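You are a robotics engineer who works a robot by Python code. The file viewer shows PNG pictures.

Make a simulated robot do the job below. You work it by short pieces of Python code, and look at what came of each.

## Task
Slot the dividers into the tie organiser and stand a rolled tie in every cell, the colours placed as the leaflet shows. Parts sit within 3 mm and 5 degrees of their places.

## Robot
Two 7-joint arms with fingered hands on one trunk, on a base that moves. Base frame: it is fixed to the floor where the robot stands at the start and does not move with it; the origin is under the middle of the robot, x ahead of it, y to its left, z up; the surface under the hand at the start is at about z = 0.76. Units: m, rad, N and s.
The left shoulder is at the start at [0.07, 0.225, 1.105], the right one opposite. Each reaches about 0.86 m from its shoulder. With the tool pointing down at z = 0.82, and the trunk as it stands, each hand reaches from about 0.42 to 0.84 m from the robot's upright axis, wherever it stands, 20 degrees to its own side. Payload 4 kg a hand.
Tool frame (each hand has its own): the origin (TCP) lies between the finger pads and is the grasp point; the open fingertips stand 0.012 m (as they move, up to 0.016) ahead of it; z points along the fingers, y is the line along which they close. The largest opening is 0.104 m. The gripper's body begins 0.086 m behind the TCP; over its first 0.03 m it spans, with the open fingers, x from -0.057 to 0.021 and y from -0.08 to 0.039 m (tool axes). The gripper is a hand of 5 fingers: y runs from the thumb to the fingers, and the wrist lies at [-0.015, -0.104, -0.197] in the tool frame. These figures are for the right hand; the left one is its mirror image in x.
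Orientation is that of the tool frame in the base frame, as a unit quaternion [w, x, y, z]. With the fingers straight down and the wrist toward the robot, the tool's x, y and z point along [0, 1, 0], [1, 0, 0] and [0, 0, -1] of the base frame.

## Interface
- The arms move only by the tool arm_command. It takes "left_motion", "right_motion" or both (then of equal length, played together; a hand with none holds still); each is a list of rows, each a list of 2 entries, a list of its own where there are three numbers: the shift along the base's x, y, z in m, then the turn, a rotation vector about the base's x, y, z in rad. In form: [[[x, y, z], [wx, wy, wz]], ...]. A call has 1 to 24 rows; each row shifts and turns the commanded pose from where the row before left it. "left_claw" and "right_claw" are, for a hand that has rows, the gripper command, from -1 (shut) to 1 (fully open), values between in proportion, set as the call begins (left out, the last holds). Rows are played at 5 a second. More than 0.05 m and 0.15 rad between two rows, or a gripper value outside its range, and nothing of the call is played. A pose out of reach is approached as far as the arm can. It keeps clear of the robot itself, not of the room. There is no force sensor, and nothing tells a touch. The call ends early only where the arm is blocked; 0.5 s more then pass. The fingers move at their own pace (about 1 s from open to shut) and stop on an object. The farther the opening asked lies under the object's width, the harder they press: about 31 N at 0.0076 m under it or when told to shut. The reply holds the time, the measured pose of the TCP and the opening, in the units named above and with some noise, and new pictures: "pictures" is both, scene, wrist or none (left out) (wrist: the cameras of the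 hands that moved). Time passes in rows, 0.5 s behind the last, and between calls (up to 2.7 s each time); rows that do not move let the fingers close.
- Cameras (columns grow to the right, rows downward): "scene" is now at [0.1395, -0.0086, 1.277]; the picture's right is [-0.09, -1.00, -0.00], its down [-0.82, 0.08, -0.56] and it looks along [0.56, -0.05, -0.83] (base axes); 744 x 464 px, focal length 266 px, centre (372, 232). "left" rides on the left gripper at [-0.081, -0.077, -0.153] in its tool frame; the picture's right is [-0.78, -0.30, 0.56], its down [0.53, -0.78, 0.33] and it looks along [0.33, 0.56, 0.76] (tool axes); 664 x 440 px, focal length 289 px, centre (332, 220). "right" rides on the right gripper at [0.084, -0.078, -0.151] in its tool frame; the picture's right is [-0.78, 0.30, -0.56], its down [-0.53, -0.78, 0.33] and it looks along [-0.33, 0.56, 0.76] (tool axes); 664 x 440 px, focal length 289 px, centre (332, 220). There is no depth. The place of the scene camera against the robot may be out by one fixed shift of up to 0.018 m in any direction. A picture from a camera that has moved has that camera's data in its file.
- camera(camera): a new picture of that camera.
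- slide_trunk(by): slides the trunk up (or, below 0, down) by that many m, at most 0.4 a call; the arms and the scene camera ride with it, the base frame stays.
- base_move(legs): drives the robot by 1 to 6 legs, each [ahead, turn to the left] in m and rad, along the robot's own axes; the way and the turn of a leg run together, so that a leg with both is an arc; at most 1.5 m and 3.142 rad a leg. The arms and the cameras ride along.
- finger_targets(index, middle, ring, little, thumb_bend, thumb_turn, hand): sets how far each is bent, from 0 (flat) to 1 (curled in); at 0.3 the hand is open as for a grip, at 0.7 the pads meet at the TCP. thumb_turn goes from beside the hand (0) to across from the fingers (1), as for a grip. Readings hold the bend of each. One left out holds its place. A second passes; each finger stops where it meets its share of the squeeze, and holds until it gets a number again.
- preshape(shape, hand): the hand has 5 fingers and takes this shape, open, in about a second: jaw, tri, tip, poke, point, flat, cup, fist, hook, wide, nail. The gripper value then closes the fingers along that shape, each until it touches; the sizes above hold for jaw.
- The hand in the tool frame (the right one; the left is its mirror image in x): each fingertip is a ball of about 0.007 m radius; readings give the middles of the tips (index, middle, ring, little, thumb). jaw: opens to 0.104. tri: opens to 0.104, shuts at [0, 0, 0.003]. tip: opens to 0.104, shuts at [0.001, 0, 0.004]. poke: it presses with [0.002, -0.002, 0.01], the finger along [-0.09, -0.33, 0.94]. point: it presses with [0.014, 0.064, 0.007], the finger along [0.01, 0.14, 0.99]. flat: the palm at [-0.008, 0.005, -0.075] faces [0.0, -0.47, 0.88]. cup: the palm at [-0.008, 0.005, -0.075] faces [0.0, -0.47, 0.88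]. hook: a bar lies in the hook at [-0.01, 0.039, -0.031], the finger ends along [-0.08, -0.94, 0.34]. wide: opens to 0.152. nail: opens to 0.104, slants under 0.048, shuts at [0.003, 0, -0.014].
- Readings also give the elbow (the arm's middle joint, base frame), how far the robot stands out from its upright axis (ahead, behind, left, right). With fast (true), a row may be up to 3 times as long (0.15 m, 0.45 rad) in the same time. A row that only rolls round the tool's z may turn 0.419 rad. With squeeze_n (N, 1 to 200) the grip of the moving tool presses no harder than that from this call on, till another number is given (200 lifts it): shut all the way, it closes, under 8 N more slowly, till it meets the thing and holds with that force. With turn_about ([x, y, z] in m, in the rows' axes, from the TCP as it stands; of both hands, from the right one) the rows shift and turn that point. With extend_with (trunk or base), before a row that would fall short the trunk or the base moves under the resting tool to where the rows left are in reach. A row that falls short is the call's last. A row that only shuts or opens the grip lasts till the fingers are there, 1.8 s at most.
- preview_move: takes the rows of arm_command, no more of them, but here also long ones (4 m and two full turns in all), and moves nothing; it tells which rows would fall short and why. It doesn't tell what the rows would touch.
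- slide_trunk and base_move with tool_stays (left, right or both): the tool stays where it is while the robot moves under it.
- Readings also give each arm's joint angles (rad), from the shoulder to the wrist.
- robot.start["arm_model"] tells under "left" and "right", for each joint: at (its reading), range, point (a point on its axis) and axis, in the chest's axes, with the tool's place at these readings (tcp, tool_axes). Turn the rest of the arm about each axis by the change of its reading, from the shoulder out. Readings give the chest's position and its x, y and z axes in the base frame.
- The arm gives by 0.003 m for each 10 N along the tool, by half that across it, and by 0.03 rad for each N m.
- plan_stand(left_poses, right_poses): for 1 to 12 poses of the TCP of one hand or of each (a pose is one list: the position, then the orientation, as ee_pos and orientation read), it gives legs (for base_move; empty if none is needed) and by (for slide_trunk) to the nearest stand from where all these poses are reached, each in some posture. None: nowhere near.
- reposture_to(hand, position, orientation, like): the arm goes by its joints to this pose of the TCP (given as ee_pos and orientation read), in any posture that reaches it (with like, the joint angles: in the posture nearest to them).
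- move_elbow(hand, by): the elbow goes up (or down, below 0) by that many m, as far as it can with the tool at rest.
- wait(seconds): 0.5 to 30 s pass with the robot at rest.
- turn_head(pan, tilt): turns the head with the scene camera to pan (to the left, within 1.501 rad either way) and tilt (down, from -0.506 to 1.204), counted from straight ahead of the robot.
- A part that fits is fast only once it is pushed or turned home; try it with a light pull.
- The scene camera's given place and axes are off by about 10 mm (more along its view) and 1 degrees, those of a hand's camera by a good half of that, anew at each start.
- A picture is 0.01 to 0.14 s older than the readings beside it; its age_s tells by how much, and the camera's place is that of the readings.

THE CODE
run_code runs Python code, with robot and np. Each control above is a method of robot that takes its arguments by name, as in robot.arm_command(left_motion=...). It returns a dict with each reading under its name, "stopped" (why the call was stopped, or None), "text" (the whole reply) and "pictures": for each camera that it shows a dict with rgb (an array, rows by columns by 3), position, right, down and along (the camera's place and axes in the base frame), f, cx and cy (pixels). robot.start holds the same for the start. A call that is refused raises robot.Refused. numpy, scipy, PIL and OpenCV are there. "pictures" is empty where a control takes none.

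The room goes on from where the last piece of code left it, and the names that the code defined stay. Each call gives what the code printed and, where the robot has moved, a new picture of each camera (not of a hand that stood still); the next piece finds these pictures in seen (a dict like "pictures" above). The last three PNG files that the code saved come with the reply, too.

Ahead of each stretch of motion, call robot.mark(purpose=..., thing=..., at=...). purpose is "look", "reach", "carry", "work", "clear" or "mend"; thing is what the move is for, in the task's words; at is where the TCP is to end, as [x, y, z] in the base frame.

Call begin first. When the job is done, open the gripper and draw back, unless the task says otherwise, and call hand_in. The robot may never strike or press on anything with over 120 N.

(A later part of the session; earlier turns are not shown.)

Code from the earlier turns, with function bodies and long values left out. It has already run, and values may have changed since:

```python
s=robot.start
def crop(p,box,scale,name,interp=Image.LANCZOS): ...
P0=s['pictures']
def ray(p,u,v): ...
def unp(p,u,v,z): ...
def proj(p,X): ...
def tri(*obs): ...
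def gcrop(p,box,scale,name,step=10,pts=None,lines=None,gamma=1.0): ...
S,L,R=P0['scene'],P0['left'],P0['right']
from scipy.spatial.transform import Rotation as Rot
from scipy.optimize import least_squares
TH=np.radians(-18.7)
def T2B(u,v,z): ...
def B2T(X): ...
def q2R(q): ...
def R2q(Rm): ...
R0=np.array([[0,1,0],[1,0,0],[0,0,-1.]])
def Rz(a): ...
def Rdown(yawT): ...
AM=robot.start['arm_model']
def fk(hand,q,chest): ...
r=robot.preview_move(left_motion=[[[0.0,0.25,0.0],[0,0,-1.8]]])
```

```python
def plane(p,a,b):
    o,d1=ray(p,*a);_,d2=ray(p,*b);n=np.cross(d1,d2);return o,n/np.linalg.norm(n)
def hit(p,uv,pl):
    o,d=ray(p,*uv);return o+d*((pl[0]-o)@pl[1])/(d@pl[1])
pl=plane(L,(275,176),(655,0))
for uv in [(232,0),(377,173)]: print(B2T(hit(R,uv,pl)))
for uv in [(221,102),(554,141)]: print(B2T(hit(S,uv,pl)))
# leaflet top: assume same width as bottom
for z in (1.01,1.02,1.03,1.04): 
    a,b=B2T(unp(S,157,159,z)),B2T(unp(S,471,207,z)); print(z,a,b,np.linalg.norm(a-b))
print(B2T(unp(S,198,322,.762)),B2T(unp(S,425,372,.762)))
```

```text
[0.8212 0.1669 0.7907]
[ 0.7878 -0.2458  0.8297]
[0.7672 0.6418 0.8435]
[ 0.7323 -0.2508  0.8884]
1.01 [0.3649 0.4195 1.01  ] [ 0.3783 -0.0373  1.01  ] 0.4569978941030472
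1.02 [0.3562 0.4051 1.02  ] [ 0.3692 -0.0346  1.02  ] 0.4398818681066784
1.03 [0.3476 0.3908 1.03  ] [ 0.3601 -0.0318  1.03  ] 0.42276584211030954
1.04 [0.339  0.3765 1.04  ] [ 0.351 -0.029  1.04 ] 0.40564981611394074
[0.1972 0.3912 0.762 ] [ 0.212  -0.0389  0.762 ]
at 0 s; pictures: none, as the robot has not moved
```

```python
LEAF=np.array([T2B(0.197+(0.352-0.197)*a+0.014*b,0.395-0.435*b,0.76+0.265*a) for a in np.linspace(0,1,14) for b in np.linspace(0,1,44)])
def segd(P,a,b):
    t=np.clip((P-a)@(b-a)/((b-a)@(b-a)),0,1); return np.linalg.norm(P-(a+t[:,None]*(b-a)),axis=1).min()
def clear(pts,tcp,Rm,hand):
    cam=tcp+Rm@np.array([-0.081 if hand=='left' else 0.084,-0.077,-0.153])
    return np.array([segd(LEAF,pts[1],pts[3]),segd(LEAF,pts[3],pts[5]),segd(LEAF,pts[5],tcp),np.linalg.norm(LEAF-cam,axis=1).min()])
def ik(hand,pos,Rm,chest,q0,ez=None):
    rg=np.array(AM[hand]['range']); q0=np.clip(q0,rg[:,0]+1e-3,rg[:,1]-1e-3)
    def f(q):
        t,Rq,pts=fk(hand,q,chest)
        e=[t-pos,0.2*Rot.from_matrix(Rq@Rm.T).as_rotvec(),0.001*(q-q0)]
        if ez is not None: e.append([0.03*(pts[3][2]-ez)])
        return np.concatenate(e)
    r=least_squares(f,q0,bounds=(rg[:,0],rg[:,1]))
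    t,Rq,pts=fk(hand,r.x,chest)
    return r.x,np.linalg.norm(t-pos),pts,t,Rq
keys=[('left',(0.43,0.465,0.80),-90),('left',(0.43,0.61,0.80),-90),('left',(0.555,0.148,0.80),0),('left',(0.62,0.148,0.80),0),('left',(0.59,0.05,0.80),-90),('left',(0.59,0.245,0.80),-90),
('right',(0.41,-0.1,0.82),45),('right',(0.41,-0.32,0.82),45),('right',(0.66,-0.1,0.82),45),('right',(0.525,0.02,0.82),45),('right',(0.525,0.28,0.82),45),('right',(0.655,0.28,0.82),45)]
for dz in (0.08,0.15,0.22):
    ch=np.array([0,0,1.105+dz]); print('dz',dz)
    for h,p_,yw in keys:
        out=[]
        for ez in (ch[2]-0.1,ch[2]+0.05):
            q0=np.array([1.0,0.9,-0.8,1.3,0.7,-0.8,0.5]) 
            q,e,pts,t,Rq=ik(h,T2B(*p_),Rdown(yw),ch,q0,ez)
            out.append(f"e={e*1000:.1f} elb={B2T(pts[3]).round(2)} cl={clear(pts,t,Rq,h).round(3)} q4={q[3]:.2f} q6={q[5]:.2f}")
        print(h,p_,yw,' | '.join(out))
```

```text
dz 0.08
left (0.43, 0.465, 0.8) -90 e=0.0 elb=[0.15 0.5  1.07] cl=[0.224 0.149 0.184 0.151] q4=0.92 q6=-1.49 | e=0.1 elb=[0.19 0.5  1.17] cl=[0.236 0.151 0.184 0.151] q4=0.92 q6=-1.21
left (0.43, 0.61, 0.8) -90 e=19.1 elb=[0.21 0.47 1.1 ] cl=[0.173 0.162 0.262 0.264] q4=0.13 q6=-1.70 | e=19.1 elb=[0.21 0.47 1.1 ] cl=[0.172 0.161 0.262 0.264] q4=0.12 q6=-1.70
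left (0.555, 0.148, 0.8) 0 e=0.0 elb=[0.26 0.4  1.08] cl=[0.104 0.011 0.095 0.136] q4=1.48 q6=-1.02 | e=0.0 elb=[0.31 0.34 1.21] cl=[0.192 0.062 0.095 0.136] q4=1.48 q6=-0.64
left (0.62, 0.148, 0.8) 0 e=0.0 elb=[0.28 0.35 1.08] cl=[0.087 0.025 0.159 0.194] q4=1.15 q6=-0.90 | e=0.0 elb=[0.32 0.29 1.2 ] cl=[0.18  0.095 0.158 0.194] q4=1.15 q6=-0.46
left (0.59, 0.05, 0.8) -90 e=1.4 elb=[0.31 0.19 1.09] cl=[0.08  0.044 0.244 0.162] q4=0.14 q6=-1.28 | e=1.5 elb=[0.31 0.19 1.09] cl=[0.083 0.048 0.244 0.162] q4=0.10 q6=-1.26
left (0.59, 0.245, 0.8) -90 e=3.6 elb=[0.3  0.29 1.09] cl=[0.081 0.046 0.245 0.164] q4=0.13 q6=-1.45 | e=3.6 elb=[0.31 0.29 1.09] cl=[0.084 0.05  0.245 0.164] q4=0.10 q6=-1.45
right (0.41, -0.1, 0.82) 45 e=0.0 elb=[ 0.27 -0.48  1.09] cl=[0.316 0.145 0.121 0.065] q4=2.41 q6=-0.87 | e=0.0 elb=[ 0.35 -0.44  1.19] cl=[0.315 0.145 0.121 0.065] q4=2.41 q6=-0.72
right (0.41, -0.32, 0.82) 45 e=0.2 elb=[ 0.2  -0.5   1.27] cl=[0.317 0.365 0.314 0.277] q4=2.14 q6=0.05 | e=0.0 elb=[ 0.2  -0.5   1.28] cl=[0.317 0.365 0.314 0.277] q4=2.14 q6=0.06
right (0.66, -0.1, 0.82) 45 e=0.0 elb=[ 0.38 -0.39  1.08] cl=[0.292 0.264 0.272 0.195] q4=1.54 q6=-0.74 | e=0.0 elb=[ 0.42 -0.36  1.21] cl=[0.297 0.267 0.272 0.195] q4=1.54 q6=-0.25
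right (0.525, 0.02, 0.82) 45 e=0.0 elb=[ 0.4  -0.36  1.08] cl=[0.277 0.099 0.099 0.067] q4=1.98 q6=-0.91 | e=0.0 elb=[ 0.45 -0.3   1.21] cl=[0.28  0.099 0.099 0.067] q4=1.98 q6=-0.60
right (0.525, 0.28, 0.82) 45 e=0.0 elb=[ 0.44 -0.11  1.08] cl=[0.109 0.088 0.104 0.075] q4=1.32 q6=-0.97 | e=0.0 elb=[ 0.43 -0.05  1.21] cl=[0.184 0.1   0.104 0.075] q4=1.32 q6=-0.55
right (0.655, 0.28, 0.82) 45 e=0.0 elb=[ 0.42 -0.06  1.07] cl=[0.071 0.074 0.233 0.193] q4=0.66 q6=-0.79 | e=0.1 elb=[ 0.42 -0.02  1.16] cl=[0.138 0.14  0.233 0.193] q4=0.66 q6=-0.43
dz 0.15
left (0.43, 0.465, 0.8) -90 e=0.0 elb=[0.18 0.48 1.12] cl=[0.218 0.139 0.184 0.151] q4=0.67 q6=-1.40 | e=0.2 elb=[0.21 0.47 1.18] cl=[0.222 0.142 0.184 0.151] q4=0.68 q6=-1.23
left (0.43, 0.61, 0.8) -90 e=29.2 elb=[0.2  0.46 1.13] cl=[0.194 0.172 0.252 0.25 ] q4=0.12 q6=-1.55 | e=29.2 elb=[0.21 0.46 1.13] cl=[0.194 0.172 0.252 0.25 ] q4=0.12 q6=-1.55
left (0.555, 0.148, 0.8) 0 e=0.0 elb=[0.27 0.37 1.14] cl=[0.141 0.038 0.095 0.136] q4=1.33 q6=-0.83 | e=0.1 elb=[0.32 0.3  1.24] cl=[0.222 0.068 0.095 0.136] q4=1.33 q6=-0.52
left (0.62, 0.148, 0.8) 0 e=0.0 elb=[0.29 0.32 1.14] cl=[0.131 0.061 0.159 0.194] q4=0.96 q6=-0.69 | e=0.1 elb=[0.32 0.27 1.21] cl=[0.191 0.098 0.158 0.194] q4=0.96 q6=-0.39
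left (0.59, 0.05, 0.8) -90 e=13.0 elb=[0.3  0.19 1.13] cl=[0.119 0.067 0.22  0.144] q4=0.12 q6=-1.14 | e=13.1 elb=[0.3  0.19 1.13] cl=[0.119 0.068 0.22  0.144] q4=0.12 q6=-1.14
left (0.59, 0.245, 0.8) -90 e=14.6 elb=[0.29 0.29 1.13] cl=[0.119 0.069 0.222 0.147] q4=0.12 q6=-1.31 | e=14.6 elb=[0.29 0.29 1.13] cl=[0.12  0.07  0.222 0.147] q4=0.12 q6=-1.31
right (0.41, -0.1, 0.82) 45 e=0.0 elb=[ 0.29 -0.46  1.15] cl=[0.352 0.145 0.121 0.065] q4=2.24 q6=-0.73 | e=0.0 elb=[ 0.39 -0.4   1.23] cl=[0.345 0.145 0.121 0.065] q4=2.24 q6=-0.71
right (0.41, -0.32, 0.82) 45 e=0.1 elb=[ 0.21 -0.51  1.27] cl=[0.357 0.365 0.314 0.277] q4=1.99 q6=0.02 | e=0.1 elb=[ 0.21 -0.51  1.27] cl=[0.357 0.365 0.314 0.277] q4=1.99 q6=0.03
right (0.66, -0.1, 0.82) 45 e=0.0 elb=[ 0.39 -0.38  1.15] cl=[0.317 0.264 0.272 0.195] q4=1.39 q6=-0.51 | e=0.1 elb=[ 0.45 -0.31  1.26] cl=[0.322 0.266 0.272 0.195] q4=1.40 q6=-0.02
right (0.525, 0.02, 0.82) 45 e=0.0 elb=[ 0.41 -0.34  1.14] cl=[0.299 0.099 0.099 0.067] q4=1.84 q6=-0.73 | e=0.0 elb=[ 0.46 -0.25  1.27] cl=[0.303 0.099 0.099 0.067] q4=1.84 q6=-0.53
right (0.525, 0.28, 0.82) 45 e=0.0 elb=[ 0.43 -0.09  1.14] cl=[0.143 0.096 0.104 0.075] q4=1.16 q6=-0.77 | e=0.1 elb=[ 0.41 -0.01  1.25] cl=[0.223 0.099 0.104 0.075] q4=1.16 q6=-0.40
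right (0.655, 0.28, 0.82) 45 e=0.1 elb=[0.37 0.01 1.13] cl=[0.109 0.1   0.233 0.193] q4=0.12 q6=-0.59 | e=0.5 elb=[0.37 0.02 1.15] cl=[0.121 0.109 0.233 0.192] q4=0.03 q6=-0.56
dz 0.22
left (0.43, 0.465, 0.8) -90 e=3.9 elb=[0.22 0.4  1.16] cl=[0.185 0.107 0.178 0.145] q4=0.12 q6=-1.48 | e=4.0 elb=[0.23 0.4  1.16] cl=[0.186 0.108 0.178 0.145] q4=0.09 q6=-1.48
left (0.43, 0.61, 0.8) -90 e=43.0 elb=[0.2  0.45 1.17] cl=[0.222 0.181 0.236 0.232] q4=0.12 q6=-1.39 | e=43.0 elb=[0.2  0.45 1.17] cl=[0.222 0.181 0.236 0.232] q4=0.12 q6=-1.39
left (0.555, 0.148, 0.8) 0 e=0.0 elb=[0.29 0.33 1.2 ] cl=[0.189 0.055 0.095 0.136] q4=1.10 q6=-0.62 | e=0.1 elb=[0.31 0.29 1.24] cl=[0.224 0.066 0.095 0.136] q4=1.10 q6=-0.48
left (0.62, 0.148, 0.8) 0 e=0.0 elb=[0.29 0.27 1.19] cl=[0.174 0.081 0.158 0.194] q4=0.64 q6=-0.43 | e=0.2 elb=[0.3  0.25 1.21] cl=[0.19  0.09  0.158 0.194] q4=0.64 q6=-0.33
left (0.59, 0.05, 0.8) -90 e=29.7 elb=[0.28 0.19 1.16] cl=[0.16  0.083 0.189 0.12 ] q4=0.12 q6=-0.98 | e=29.7 elb=[0.28 0.19 1.17] cl=[0.16  0.083 0.189 0.12 ] q4=0.12 q6=-0.98
left (0.59, 0.245, 0.8) -90 e=30.0 elb=[0.28 0.29 1.17] cl=[0.161 0.087 0.194 0.124] q4=0.12 q6=-1.15 | e=30.0 elb=[0.28 0.29 1.17] cl=[0.161 0.087 0.194 0.124] q4=0.12 q6=-1.15
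right (0.41, -0.1, 0.82) 45 e=0.0 elb=[ 0.32 -0.43  1.2 ] cl=[0.384 0.145 0.121 0.065] q4=2.03 q6=-0.63 | e=0.1 elb=[ 0.41 -0.36  1.26] cl=[0.37  0.145 0.121 0.065] q4=2.03 q6=-0.73
right (0.41, -0.32, 0.82) 45 e=0.1 elb=[ 0.25 -0.5   1.3 ] cl=[0.406 0.365 0.314 0.277] q4=1.80 q6=0.18 | e=0.1 elb=[ 0.25 -0.5   1.3 ] cl=[0.406 0.365 0.314 0.277] q4=1.80 q6=0.19
right (0.66, -0.1, 0.82) 45 e=0.0 elb=[ 0.41 -0.34  1.21] cl=[0.338 0.263 0.272 0.195] q4=1.19 q6=-0.27 | e=0.2 elb=[ 0.44 -0.31  1.25] cl=[0.343 0.264 0.272 0.195] q4=1.19 q6=-0.05
right (0.525, 0.02, 0.82) 45 e=0.0 elb=[ 0.42 -0.31  1.2 ] cl=[0.319 0.099 0.099 0.067] q4=1.65 q6=-0.58 | e=0.1 elb=[ 0.46 -0.23  1.28] cl=[0.322 0.099 0.099 0.067] q4=1.65 q6=-0.51
right (0.525, 0.28, 0.82) 45 e=0.0 elb=[ 0.41 -0.05  1.2 ] cl=[0.183 0.096 0.104 0.075] q4=0.93 q6=-0.54 | e=0.1 elb=[ 0.4  -0.01  1.24] cl=[0.223 0.097 0.104 0.074] q4=0.93 q6=-0.37
right (0.655, 0.28, 0.82) 45 e=21.6 elb=[ 0.36 -0.    1.17] cl=[0.144 0.115 0.208 0.17 ] q4=0.12 q6=-0.42 | e=21.6 elb=[ 0.36 -0.    1.17] cl=[0.144 0.115 0.208 0.17 ] q4=0.12 q6=-0.42
at 0 s; pictures: none, as the robot has not moved
```

```python
LEAFT=B2T(LEAF)
def RT(yaw,tilt=0):
    # tool orientation in table frame; tilt: about tool y, positive leans wrist toward -x_tool
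    return Rz(np.radians(yaw))@R0@Rot.from_rotvec([0,np.radians(tilt),0]).as_matrix()
def armgeo(hand,h,dz,p,Rm):
    sg=1 if hand=='left' else -1
    Sh=Rz(np.radians(h))@np.array([0.0698,0.225*sg,0])+[0,0,1.105+dz]
    W=np.array(p)+Rm@np.array([0.015*sg,-0.104,-0.197])
    d=np.linalg.norm(W-Sh); a,b=0.3307,0.3106
    if d>a+b: return d,None
    n=(W-Sh)/d; l=(a*a-b*b+d*d)/(2*d); r=np.sqrt(a*a-l*l)
    side=np.cross([0,0,1],n)*sg; side/=np.linalg.norm(side); up=np.cross(n,side)*sg
    out=[]
    for ph in (-20,0,30,60):
        E=Sh+n*l+r*(np.cos(np.radians(ph))*side+np.sin(np.radians(ph))*up)
        out.append(min(segd(LEAFT,Sh,E),segd(LEAFT,E,W)))
    return d,np.array(out)
for h in (0,-10,-19):
  for dz in (0.15,0.2,0.25):
    print('h',h,'dz',dz)
    for nm,p_,yw,tl in [('pickL',(0.43,0.465,0.80),-90,0),('pickS4',(0.43,0.61,0.80),-90,0),('pickS4t',(0.43,0.61,0.80),-90,15),('Lfront',(0.555,0.148,0.8),0,0),('Lback',(0.62,0.148,0.8),0,0),('S left',(0.59,0.245,0.8),-90,0),('S left t',(0.59,0.245,0.8),-90,15),('S right',(0.59,0.05,0.8),-90,0),('S right t',(0.59,0.05,0.8),-90,15)]:
        d,c=armgeo('left',h,dz,p_,RT(yw,tl)); print('   ',nm,round(d,3),None if c is None else c.round(3))
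```

```text
h 0 dz 0.15
    pickL 0.571 [0.143 0.154 0.161 0.16 ]
    pickS4 0.668 None
    pickS4t 0.642 None
    Lfront 0.464 [0.002 0.04  0.076 0.085]
    Lback 0.519 [0.02  0.065 0.114 0.132]
    S left 0.607 [0.049 0.077 0.117 0.145]
    S left t 0.563 [0.023 0.058 0.106 0.138]
    S right 0.598 [0.054 0.089 0.133 0.158]
    S right t 0.554 [0.032 0.076 0.127 0.149]
h 0 dz 0.2
    pickL 0.595 [0.135 0.146 0.156 0.156]
    pickS4 0.689 None
    pickS4t 0.664 None
    Lfront 0.494 [0.015 0.047 0.076 0.085]
    Lback 0.546 [0.04  0.076 0.116 0.132]
    S left 0.63 [0.081 0.096 0.119 0.136]
    S left t 0.588 [0.045 0.072 0.111 0.138]
    S right 0.622 [0.082 0.104 0.132 0.149]
    S right t 0.579 [0.055 0.088 0.129 0.148]
h 0 dz 0.25
    pickL 0.622 [0.125 0.135 0.143 0.145]
    pickS4 0.713 None
    pickS4t 0.689 None
    Lfront 0.527 [0.027 0.052 0.076 0.084]
    Lback 0.575 [0.057 0.085 0.116 0.13 ]
    S left 0.656 None
    S left t 0.616 [0.07  0.087 0.113 0.132]
    S right 0.648 None
    S right t 0.608 [0.076 0.098 0.126 0.141]
h -10 dz 0.15
    pickL 0.556 [0.139 0.151 0.161 0.163]
    pickS4 0.659 None
    pickS4t 0.636 [0.176 0.184 0.19  0.188]
    Lfront 0.432 [0.002 0.045 0.082 0.09 ]
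    Lback 0.485 [0.019 0.072 0.126 0.142]
    S left 0.577 [0.04  0.078 0.132 0.17 ]
    S left t 0.535 [0.021 0.061 0.115 0.151]
    S right 0.563 [0.048 0.098 0.158 0.186]
    S right t 0.519 [0.029 0.084 0.143 0.165]
h -10 dz 0.2
    pickL 0.581 [0.132 0.145 0.157 0.16 ]
    pickS4 0.681 None
    pickS4t 0.658 None
    Lfront 0.463 [0.016 0.051 0.082 0.09 ]
    Lback 0.513 [0.039 0.083 0.127 0.143]
    S left 0.601 [0.069 0.097 0.139 0.169]
    S left t 0.561 [0.041 0.074 0.121 0.153]
    S right 0.587 [0.076 0.114 0.16  0.184]
    S right t 0.546 [0.053 0.097 0.145 0.165]
h -10 dz 0.25
    pickL 0.609 [0.124 0.137 0.149 0.152]
    pickS4 0.705 None
    pickS4t 0.683 None
    Lfront 0.498 [0.028 0.056 0.082 0.089]
    Lback 0.545 [0.058 0.091 0.127 0.141]
    S left 0.628 [0.101 0.117 0.14  0.158]
    S left t 0.59 [0.064 0.089 0.125 0.151]
    S right 0.615 [0.103 0.127 0.157 0.175]
    S right t 0.576 [0.075 0.107 0.145 0.162]
h -19 dz 0.15
    pickL 0.551 [0.13  0.145 0.157 0.162]
    pickS4 0.659 None
    pickS4t 0.638 [0.156 0.163 0.169 0.168]
    Lfront 0.406 [0.002 0.047 0.085 0.092]
    Lback 0.457 [0.017 0.075 0.132 0.148]
    S left 0.556 [0.035 0.079 0.141 0.183]
    S left t 0.515 [0.017 0.061 0.119 0.159]
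    S right 0.534 [0.044 0.104 0.173 0.203]
    S right t 0.491 [0.027 0.088 0.153 0.175]
h -19 dz 0.2
    pickL 0.576 [0.124 0.139 0.154 0.159]
    pickS4 0.68 None
    pickS4t 0.66 None
    Lfront 0.439 [0.016 0.053 0.085 0.092]
    Lback 0.487 [0.038 0.086 0.134 0.149]
    S left 0.581 [0.063 0.098 0.148 0.184]
    S left t 0.542 [0.038 0.074 0.126 0.161]
    S right 0.56 [0.072 0.12  0.177 0.203]
    S right t 0.519 [0.052 0.102 0.155 0.175]
h -19 dz 0.25
    pickL 0.604 [0.117 0.132 0.146 0.153]
    pickS4 0.704 None
    pickS4t 0.685 None
    Lfront 0.475 [0.028 0.058 0.085 0.092]
    Lback 0.52 [0.057 0.095 0.134 0.148]
    S left 0.609 [0.093 0.117 0.153 0.18 ]
    S left t 0.572 [0.06  0.089 0.131 0.16 ]
    S right 0.589 [0.099 0.134 0.176 0.198]
    S right t 0.551 [0.074 0.113 0.156 0.173]
at 0 s; pictures: none, as the robot has not moved
```

```python
import copy, pickle
LOG=[]   # every picture with the readings beside it
def keep(r,tag):
    global last
    last=r
    for c,p in r.get('pictures',{}).items():
        LOG.append(dict(tag=tag,cam=c,p=p,r={k:v for k,v in r.items() if k not in('pictures','text','arm_model')}))
    return r
def snap(tag,cams=('left','right','scene')):
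    out={}
    for c in cams:
        r=keep(robot.camera(camera=c),tag); out[c]=r['pictures'][c]
    return out
keep(robot.start,'start')
robot.mark(purpose='reach',thing='long divider',at=T2B(0.43,0.465,0.81).tolist())
r=robot.slide_trunk(by=0.15); print(r['text'])
P1=snap('up')
print(last['text'])
```

```text
clock: 2.4
left_ee_pos: [0.5433, 0.0557, 1.1793]
left_orientation: [0.0, 0.707, 0.707, 0.001]
left_opening: 0.104
left_shape: jaw
left_bend: [0.3, 0.3, 0.3, 0.3, 0.3, 0.97]
left_fingertips: [[-0.006, 0.0585, 0.003], [0.0106, 0.0585, 0.004], [0.0276, 0.06, -0.0003], [0.0429, 0.057, -0.0186], [0.0003, -0.0588, 0.002]]
left_joint angles: [1.314, 0.307, -0.855, 1.848, 0.759, -2.007, 1.026]
left_elbow: [0.3825, 0.3097, 1.1825]
right_ee_pos: [0.354, -0.3709, 1.165]
right_orientation: [-0.001, 0.707, 0.707, -0.001]
right_opening: 0.1039
right_shape: jaw
right_bend: [0.3, 0.3, 0.3, 0.3, 0.3, 0.97]
right_fingertips: [[0.0061, 0.0577, 0.003], [-0.0107, 0.0591, 0.005], [-0.0282, 0.0592, 0.0002], [-0.0425, 0.0571, -0.019], [-0.0004, -0.0593, 0.0018]]
right_joint angles: [0.559, 2.36, -0.508, 2.419, 1.836, -0.632, 0.532]
right_elbow: [-0.0356, -0.4658, 1.4564]
trunk travel left (down, up): [-0.75, 0.19]
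robot x, y, heading: [-0.0005, 0.0004, -0.002]
stands out: [0.62, 0.27, 0.383, 0.542]
chest position: [0.002, -0.0003, 1.2537]
chest axes: [[1.0, 0.0, -0.0004], [0.0, 1.0, 0.0002], [0.0004, -0.0002, 1.0]]
head pan, tilt: [-0.094, 0.976]
taken
at 2 s; pictures: scene, right, left
```

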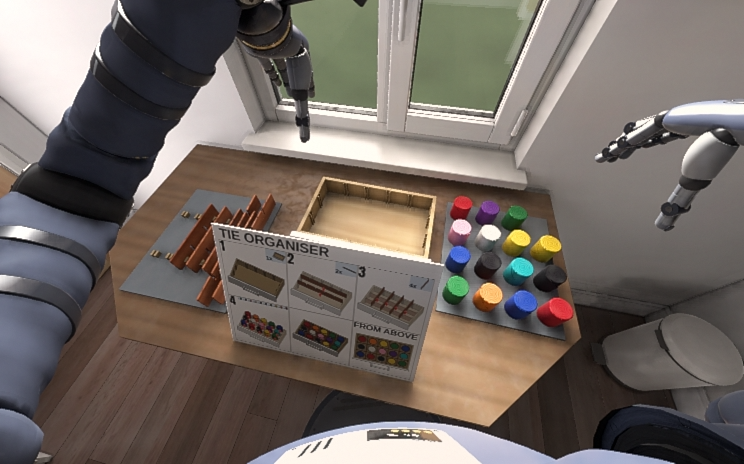

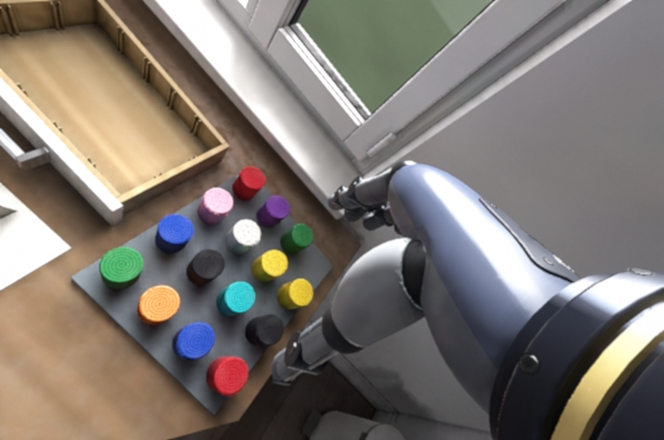

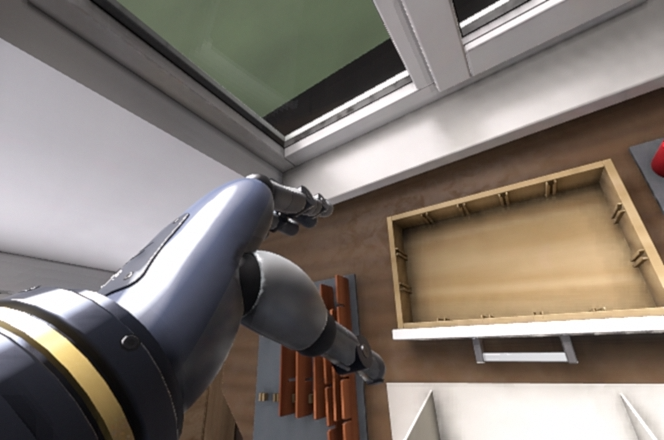

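```python
print(last.keys())
for c in P1: print(c,{a:b for a,b in P1[c].items() if a!='rgb'})
gcrop(P1['scene'],(115,180,300,320),7,'a.png',10)
gcrop(P1['left'],(375,145,664,375),4.6,'b.png',10)
gcrop(P1['left'],(245,260,375,440),7,'c.png',10,gamma=0.75)
```

```text
dict_keys(['stopped', 'text', 'taken', 'pictures'])
left {'position': array([ 0.4686, -0.022 ,  1.3317]), 'right': array([-0.2961, -0.7762, -0.5566]), 'down': array([-0.7771,  0.5346, -0.332 ]), 'along': array([ 0.5553,  0.3342, -0.7616]), 'f': 289.2, 'cx': 332.0, 'cy': 220.0, 'age_s': 0.048}
right {'position': array([ 0.2761, -0.2876,  1.314 ]), 'right': array([ 0.2965, -0.7767,  0.5556]), 'down': array([-0.777 , -0.5345, -0.3325]), 'along': array([ 0.5553, -0.3332, -0.762 ]), 'f': 289.2, 'cx': 332.0, 'cy': 220.0, 'age_s': 0.051}
scene {'position': array([ 0.1398, -0.0087,  1.4261]), 'right': array([-0.0939, -0.9956, -0.0001]), 'down': array([-0.8244,  0.0778, -0.5606]), 'along': array([ 0.5582, -0.0525, -0.8281]), 'f': 266.4, 'cx': 372.0, 'cy': 232.0, 'age_s': 0.047}
at 2 s; pictures: a.png, b.png, c.png
```

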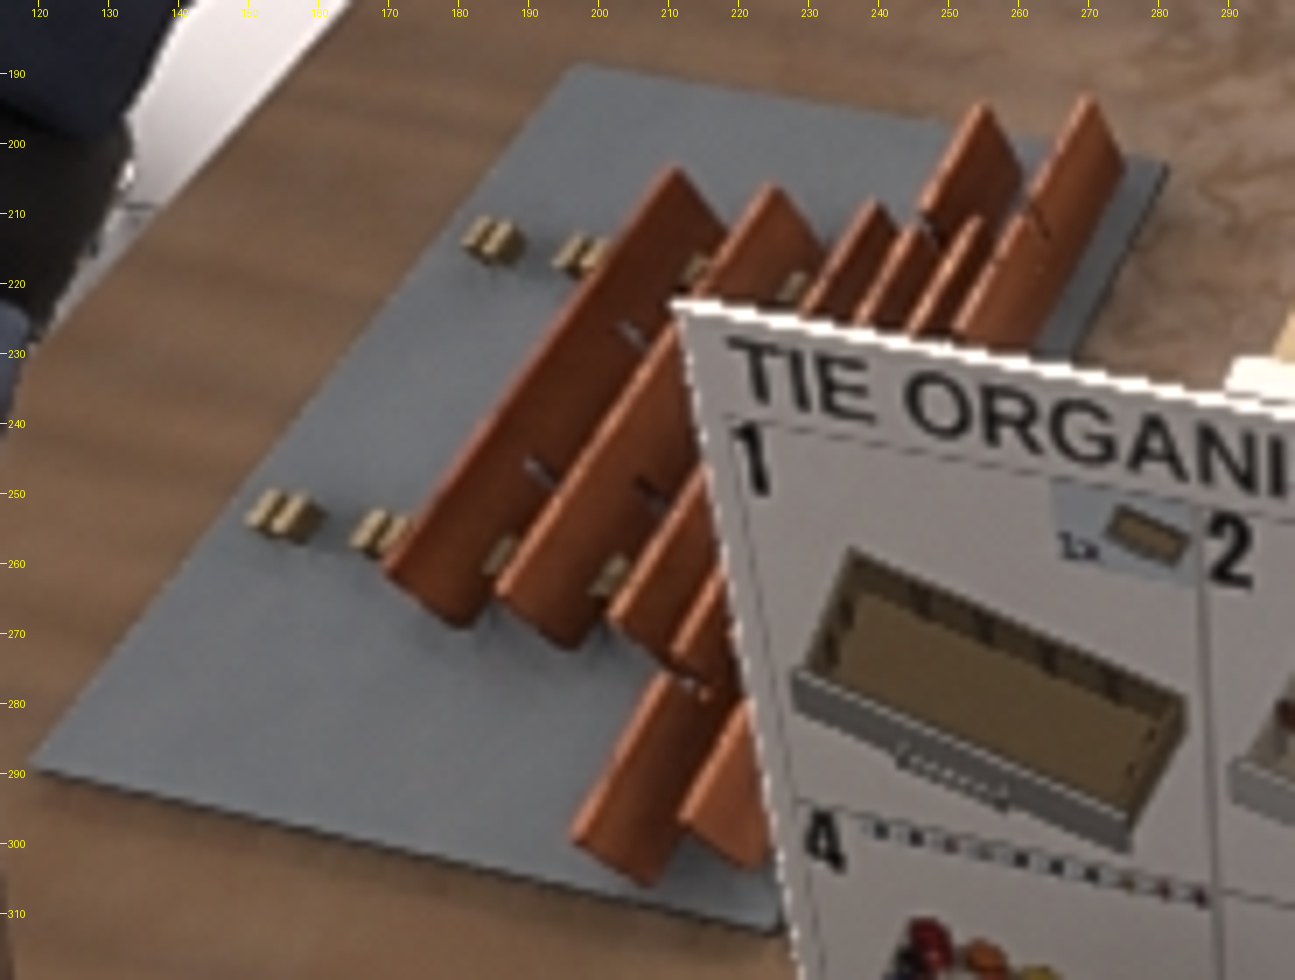

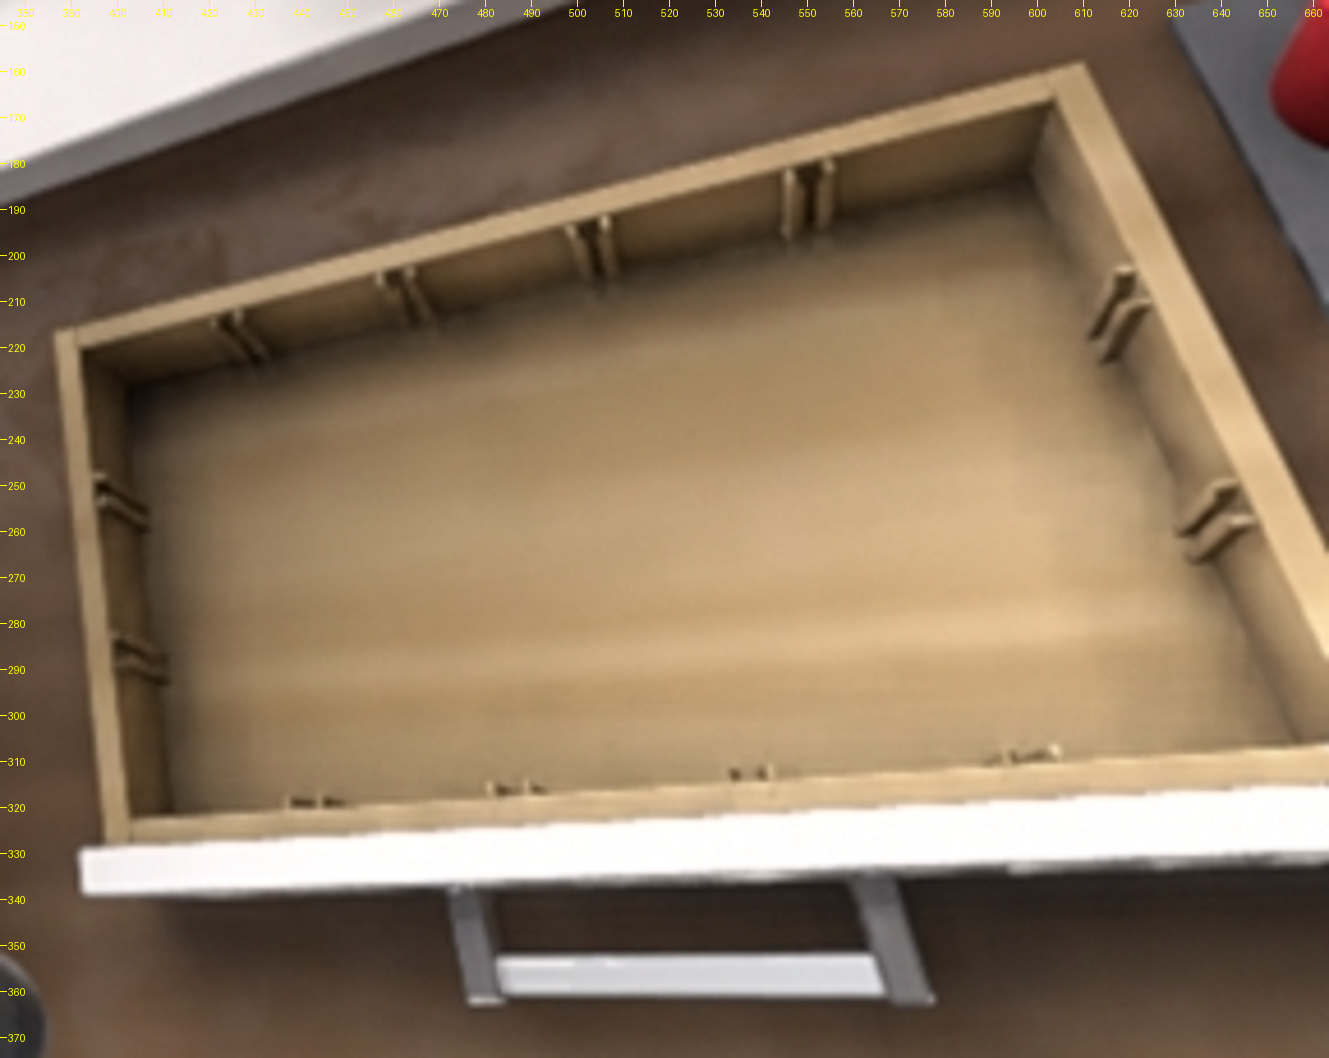

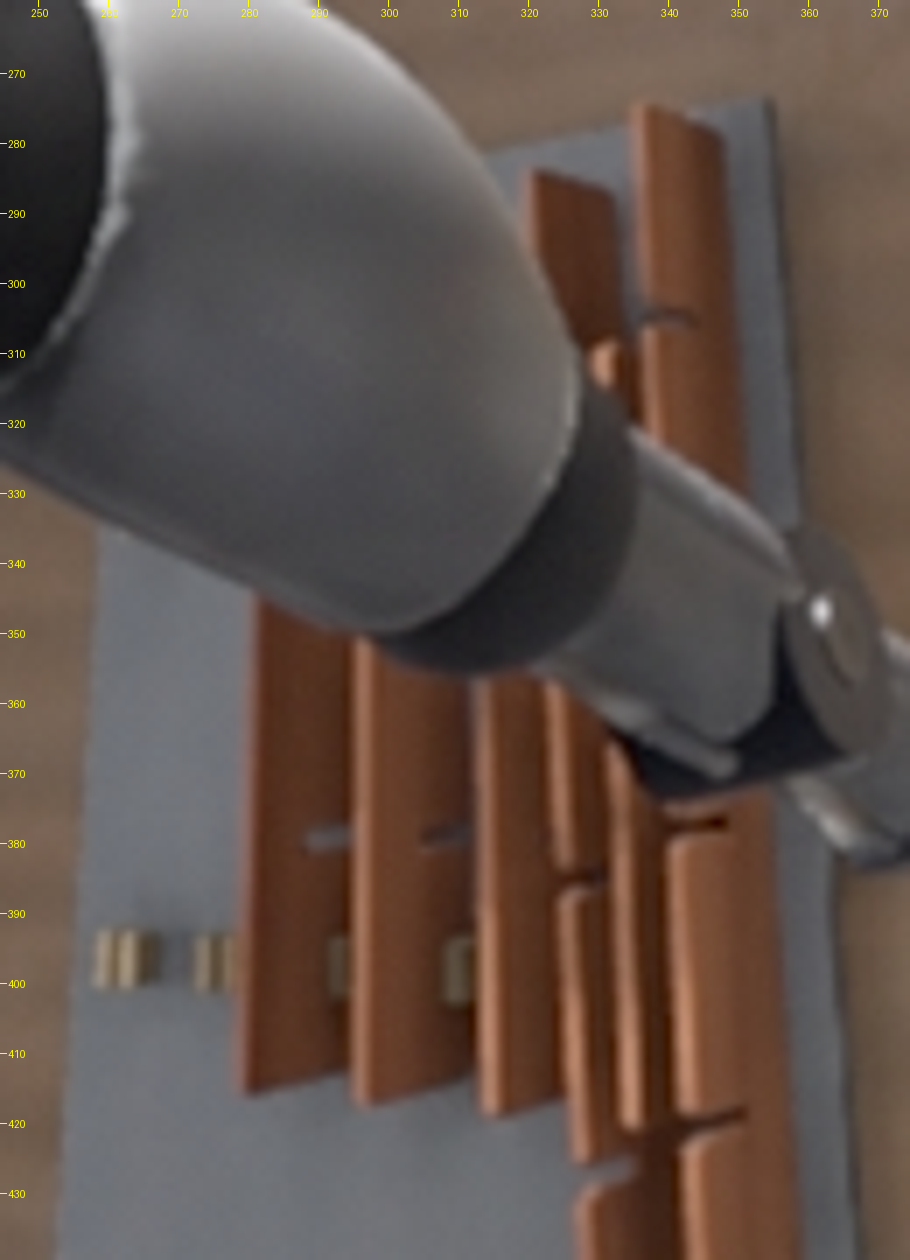

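```python
S1,L1,R1=P1['scene'],P1['left'],P1['right']
def tt(nm,*o):
    X,e=tri(*o); print(nm,B2T(X),np.round(e,4))
tt('S4 near',(L,218,431),(L1,279,415))
tt('S4 near',(L,218,431),(L1,279,415),(S1,169.5,261),(S,124,228))
tt('S3 near',(L,235.5,433.5),(L1,296,417))
tt('S3 near',(L,235.5,433.5),(L1,296,417),(S1,186,264),(S,143.5,230.5))
tt('S2 near',(L,255.5,436.5),(L1,314,419))
tt('S2 near',(L,255.5,436.5),(L1,314,419),(S1,202,267),(S,163.5,235))
tt('L1 far',(L1,336,274.5),(S1,270,193),(S,251.5,153.5))
tt('L2 far',(L1,321,284),(S1,255,194.5),(S,233.5,154.5))
tt('L1 slot3',(L,287.5,384),(L1,341.5,378))
tt('L2 slot3',(L,270,394),(L1,325,385))
tt('L1 near',(S,172.5,268),(S1,212,297))
tt('L2 near',(S,153,271),(S1,196,299))
tt('S4 near',(S,124,228),(S1,169.5,261))
tt('S1 far',(L1,331,309),(S1,253.5,210.5))
tt('S2 far',(S1,239.5,208),(S1,239.5,208.01)) if 0 else None
tt('leaf TL',(S,157,159),(S1,210.5,222.5))
tt('leaf TR',(S,471,207),(S1,444,265))
tt('drawer BL',(L,350,186.5),(L1,386.5,217))
tt('drawer BR',(L,633,90),(L1,610,158))
tt('stand',(L,345,391),(L1,387,383))
```

```text
S4 near [0.3359 0.6316 0.7907] [0.0004 0.0004]
S4 near [0.3354 0.635  0.7947] [0.0054 0.0053 0.0028 0.0078]
S3 near [0.3368 0.5816 0.7946] [0.0002 0.0002]
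S3 near [0.3368 0.583  0.8001] [0.0051 0.0047 0.0023 0.0075]
S2 near [0.3359 0.5391 0.7906] [0.0003 0.0003]
S2 near [0.3374 0.5358 0.8007] [0.005  0.0035 0.0029 0.0057]
L1 far [0.6022 0.4634 0.8202] [0.0063 0.0029 0.0034]
L2 far [0.5876 0.5055 0.8194] [0.0078 0.0033 0.0046]
L1 slot3 [0.4096 0.4617 0.8063] [0.0013 0.0013]
L2 slot3 [0.395  0.508  0.7951] [0.0002 0.0002]
L1 near [0.266  0.45   0.8282] [0.0002 0.0002]
L2 near [0.2548 0.4904 0.8189] [0.0001 0.0001]
S4 near [0.3271 0.6146 0.8205] [0.0009 0.0009]
S1 far [0.5358 0.4867 0.8072] [0.0053 0.0053]
leaf TL [0.3499 0.3949 1.0272] [0.0001 0.0001]
leaf TR [ 0.359  -0.0321  1.0311] [0.0006 0.0006]
drawer BL [0.7069 0.3313 0.8099] [0.0011 0.0011]
drawer BR [ 0.6967 -0.0228  0.814 ] [0.0009 0.0009]
stand [0.3974 0.3949 0.7508] [0.0008 0.0008]
at 2 s; pictures: none, as the robot has not moved
```

```python
from scipy.spatial.transform import Slerp
from scipy.interpolate import CubicSpline
ST={}
def keep(r,tag):
    global last
    if 'left_ee_pos' in r: last=r
    for c,p in r.get('pictures',{}).items():
        LOG.append(dict(tag=tag,cam=c,p=p,r={k:v for k,v in last.items() if k not in('pictures','text','arm_model')}))
    return r
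last=r
def pose(h): return np.array(last[h+'_ee_pos'],float),q2R(last[h+'_orientation'])
CMD={h:pose(h) for h in('left','right')}
def mkrows(p0,R0_,wps,vmax=0.04,wmax=0.13,n=None,smooth=0.0):
    # wps: list of (pos,R); polyline with rounded corners, eased at both ends
    Ps=[p0]+[np.asarray(w[0],float) for w in wps]; Rs=[R0_]+[w[1] for w in wps]
    cost=[max(np.linalg.norm(Ps[i+1]-Ps[i])/vmax,Rot.from_matrix(Rs[i+1]@Rs[i].T).magnitude()/wmax,1e-3) for i in range(len(wps))]
    s=np.concatenate([[0],np.cumsum(cost)]); tot=s[-1]
    N=n or max(2,int(np.ceil(tot+1.0)))
    w=np.ones(N)
    if N>=3: w[0]=w[-1]=0.5
    t=np.concatenate([[0],np.cumsum(w)]); t=t/t[-1]*tot; t[-1]=tot
    sl=Slerp(s,Rot.from_matrix(np.array(Rs))); P=np.array(Ps)
    pp=np.stack([np.interp(t,s,P[:,k]) for k in range(3)],1); rr=sl(np.clip(t,0,tot))
    for _ in range(int(smooth)):
        pp[1:-1]=0.5*pp[1:-1]+0.25*(pp[:-2]+pp[2:])
    return [[(pp[i+1]-pp[i]).tolist(),(rr[i+1]*rr[i].inv()).as_rotvec().tolist()] for i in range(N)]
def status(h):
    p,Rm=pose(h); e=B2T(p); ch=np.array(last['chest position']); A=np.array(last['chest axes']).T
    t,Rq,pts=fk(h,last[h+'_joint angles'],np.zeros(3)); pts=pts@A.T+ch
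    print(h,'T',e,'err',np.round((B2T(p)-B2T(CMD[h][0]))*1000,1),'rot err deg',np.round(np.degrees(B2T(Rot.from_matrix(Rm@CMD[h][1].T).as_rotvec())),2),'open',last[h+'_opening'],'\n   elbow',B2T(last[h+'_elbow']),'leaf clr',clear(pts,p,Rm,h).round(3),'q',last[h+'_joint angles'],'chest z',ch[2],'stopped',last['stopped'])
def move(h,wps,claw=None,tag='',pics='wrist',vmax=0.04,wmax=0.13,n=None,smooth=0,**kw):
    rows=mkrows(*CMD[h],wps,vmax,wmax,n,smooth)
    assert len(rows)<=24,len(rows)
    a={h+'_motion':rows}
    if claw is not None: a[h+'_claw']=float(claw)
    if pics: a['pictures']=pics
    r=keep(robot.arm_command(**a,**kw),tag)
    CMD[h]=(np.asarray(wps[-1][0],float),wps[-1][1])
    if r['stopped']: print('STOPPED',r['text'][:600])
    status(h); return r
def prev(h,wps,**k):
    print(robot.preview_move(**{h+'_motion':mkrows(*CMD[h],wps,**k)})['text'])
def claw_for(w): return 2*w/0.104-1
w1=(T2B(0.50,0.36,1.10),Rdown(-35)); w2=(T2B(0.45,0.463,1.00),Rdown(-90))
prev('left',[w1,w2])
r=keep(robot.preshape(shape='tri',hand='left'),'tri'); print(r['left_fingertips'],r['left_bend'])
r=move('left',[w1],claw=claw_for(0.02),tag='L_a',pics='both'); print(r['text'])
```

```text
every row is in reach
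left fingertips at the last pose, as now bent (base frame): [[0.55, 0.243, 0.998], [0.566, 0.236, 0.997], [0.582, 0.23, 1.0], [0.597, 0.228, 1.019], [0.593, 0.352, 0.999]]
[[-0.0084, 0.0577, 0.0031], [0.0085, 0.0596, 0.0048], [0.0249, -0.0076, -0.0504], [0.0362, -0.0083, -0.0556], [0.0003, -0.0588, 0.002]] [0.31, 0.3, 0.92, 0.92, 0.3, 0.97]
left T [0.4999 0.3599 1.1008] err [-0.1 -0.1  0.8] rot err deg [-0.3   0.21 -0.19] open 0.0195 
   elbow [0.1561 0.5058 1.1543] leaf clr [0.26  0.223 0.165 0.232] q [1.117, 0.705, -0.744, 1.604, 1.372, -1.447, -0.244] chest z 1.2569 stopped None
clock: 5.6
left_ee_pos: [0.5889, 0.1806, 1.1008]
left_orientation: [0.001, 0.951, 0.31, -0.003]
left_opening: 0.0195
left_shape: tri
left_bend: [0.62, 0.63, 0.95, 0.96, 0.63, 1.0]
left_fingertips: [[-0.0089, 0.0175, 0.0045], [0.0089, 0.0164, 0.004], [0.0251, -0.0073, -0.0553], [0.0359, -0.0074, -0.0623], [-0.0006, -0.0169, 0.0024]]
left_joint angles: [1.117, 0.705, -0.744, 1.604, 1.372, -1.447, -0.244]
left_elbow: [0.31, 0.4291, 1.1543]
right_ee_pos: [0.354, -0.3707, 1.164]
right_orientation: [0.0, 0.707, 0.707, 0.0]
right_opening: 0.1039
right_shape: jaw
right_bend: [0.3, 0.3, 0.3, 0.3, 0.3, 0.97]
right_fingertips: [[0.0061, 0.0577, 0.003], [-0.0107, 0.0591, 0.005], [-0.0282, 0.0592, 0.0002], [-0.0425, 0.0571, -0.019], [-0.0004, -0.0593, 0.0018]]
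right_joint angles: [0.553, 2.361, -0.515, 2.423, 1.824, -0.623, 0.539]
right_elbow: [-0.0367, -0.4644, 1.4619]
left joints allow a turn about the tool's z of: [1.745, -3.491]
trunk travel left (down, up): [-0.75, 0.19]
robot x, y, heading: [-0.0005, 0.0004, -0.002]
stands out: [0.653, 0.27, 0.51, 0.542]
chest position: [-0.0008, -0.0013, 1.2569]
chest axes: [[1.0, 0.0, -0.0001], [0.0, 1.0, 0.0001], [0.0001, -0.0001, 1.0]]
head pan, tilt: [-0.094, 0.976]
at 6 s; pictures: scene, left
```

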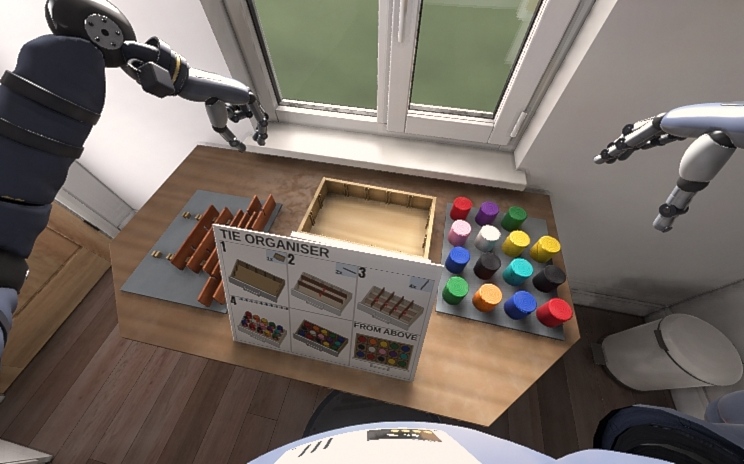

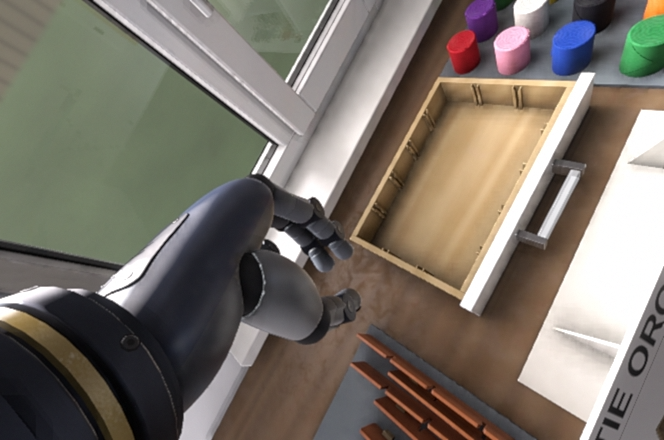

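```python
r=move('left',[w2],tag='L_b',pics='both')
PB=r['pictures']
```

```text
left T [0.4495 0.462  1.0019] err [-0.5 -1.   1.9] rot err deg [ 0.15 -0.21  0.06] open 0.0196 
   elbow [0.1638 0.4957 1.1494] leaf clr [0.247 0.204 0.121 0.194] q [1.101, 0.667, -0.771, 1.026, 1.655, -1.829, -1.59] chest z 1.2569 stopped None
at 8 s; pictures: scene, left
```

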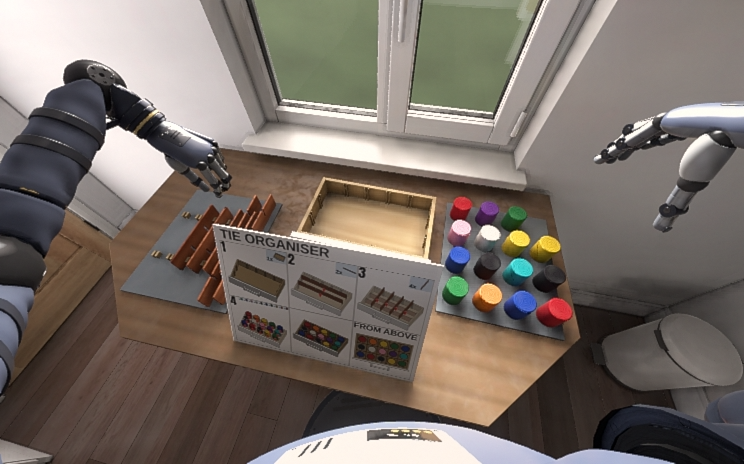

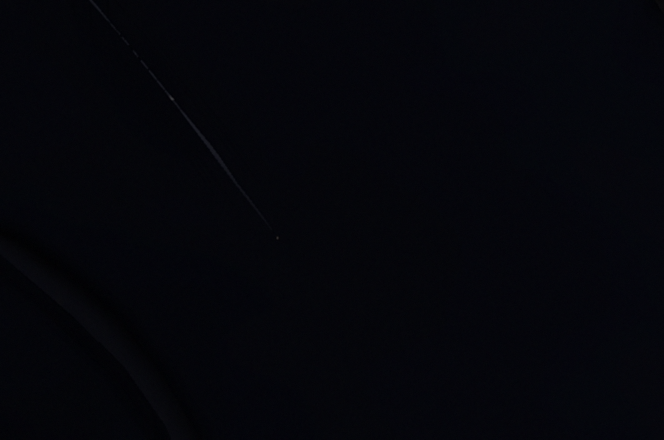

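```python
r=keep(robot.move_elbow(hand='left',by=0.2),'elb'); status('left')
PC=snap('L_c',('left',))
```

```text
left T [0.4505 0.4603 1.0017] err [ 0.5 -2.7  1.7] rot err deg [ 0.13 -0.09  0.06] open 0.0196 
   elbow [0.1828 0.5015 1.315 ] leaf clr [0.349 0.259 0.12  0.193] q [1.848, 0.653, -2.409, 1.025, 2.8, -1.34, -1.96] chest z 1.2548 stopped None
at 10 s; pictures: scene
```

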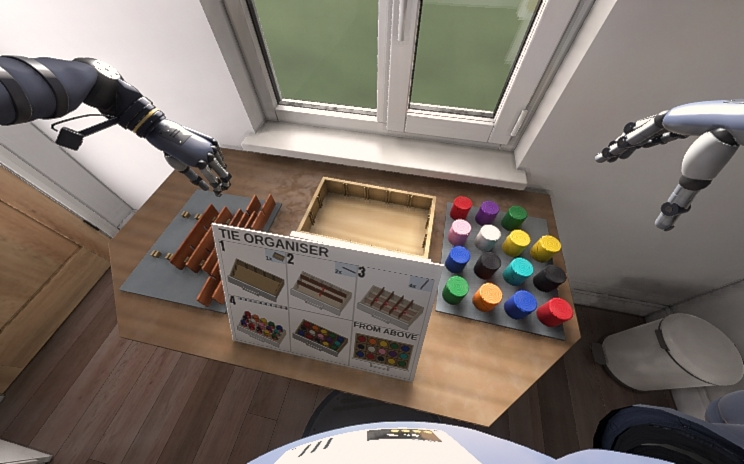

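```python
LC=PC['left']; print(proj(S1,LC['position']))
gcrop(LC,(0,0,664,440),2,'a.png',20)
```

```text
[ 94.3276 146.83  ]
at 10 s; pictures: a.png
```

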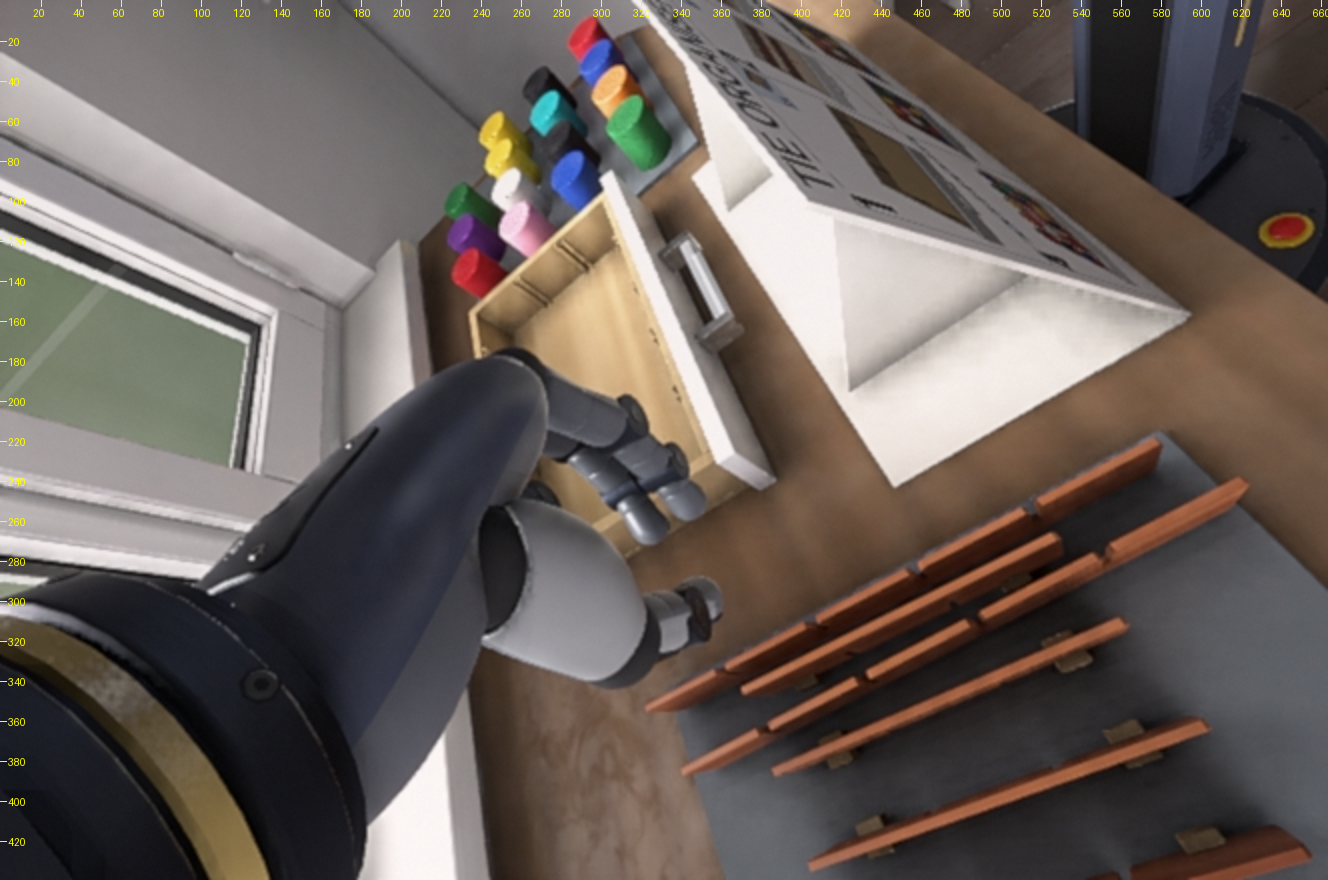

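```python
for i,e in enumerate(LOG): print(i,e['tag'],e['cam'])
LA=[e for e in LOG if e['tag']=='L_a' and e['cam']=='left'][0]['p']
gcrop(LA,(335,60,664,400),4,'a.png',10)
gcrop(LC,(225,70,470,260),5.5,'b.png',10)
gcrop(LC,(315,205,664,440),4,'c.png',10)
```

```text
0 start scene
1 start right
2 start left
3 up left
4 up right
5 up scene
6 L_a scene
7 L_a left
8 L_b scene
9 L_b left
10 L_c left
at 10 s; pictures: a.png, b.png, c.png
```

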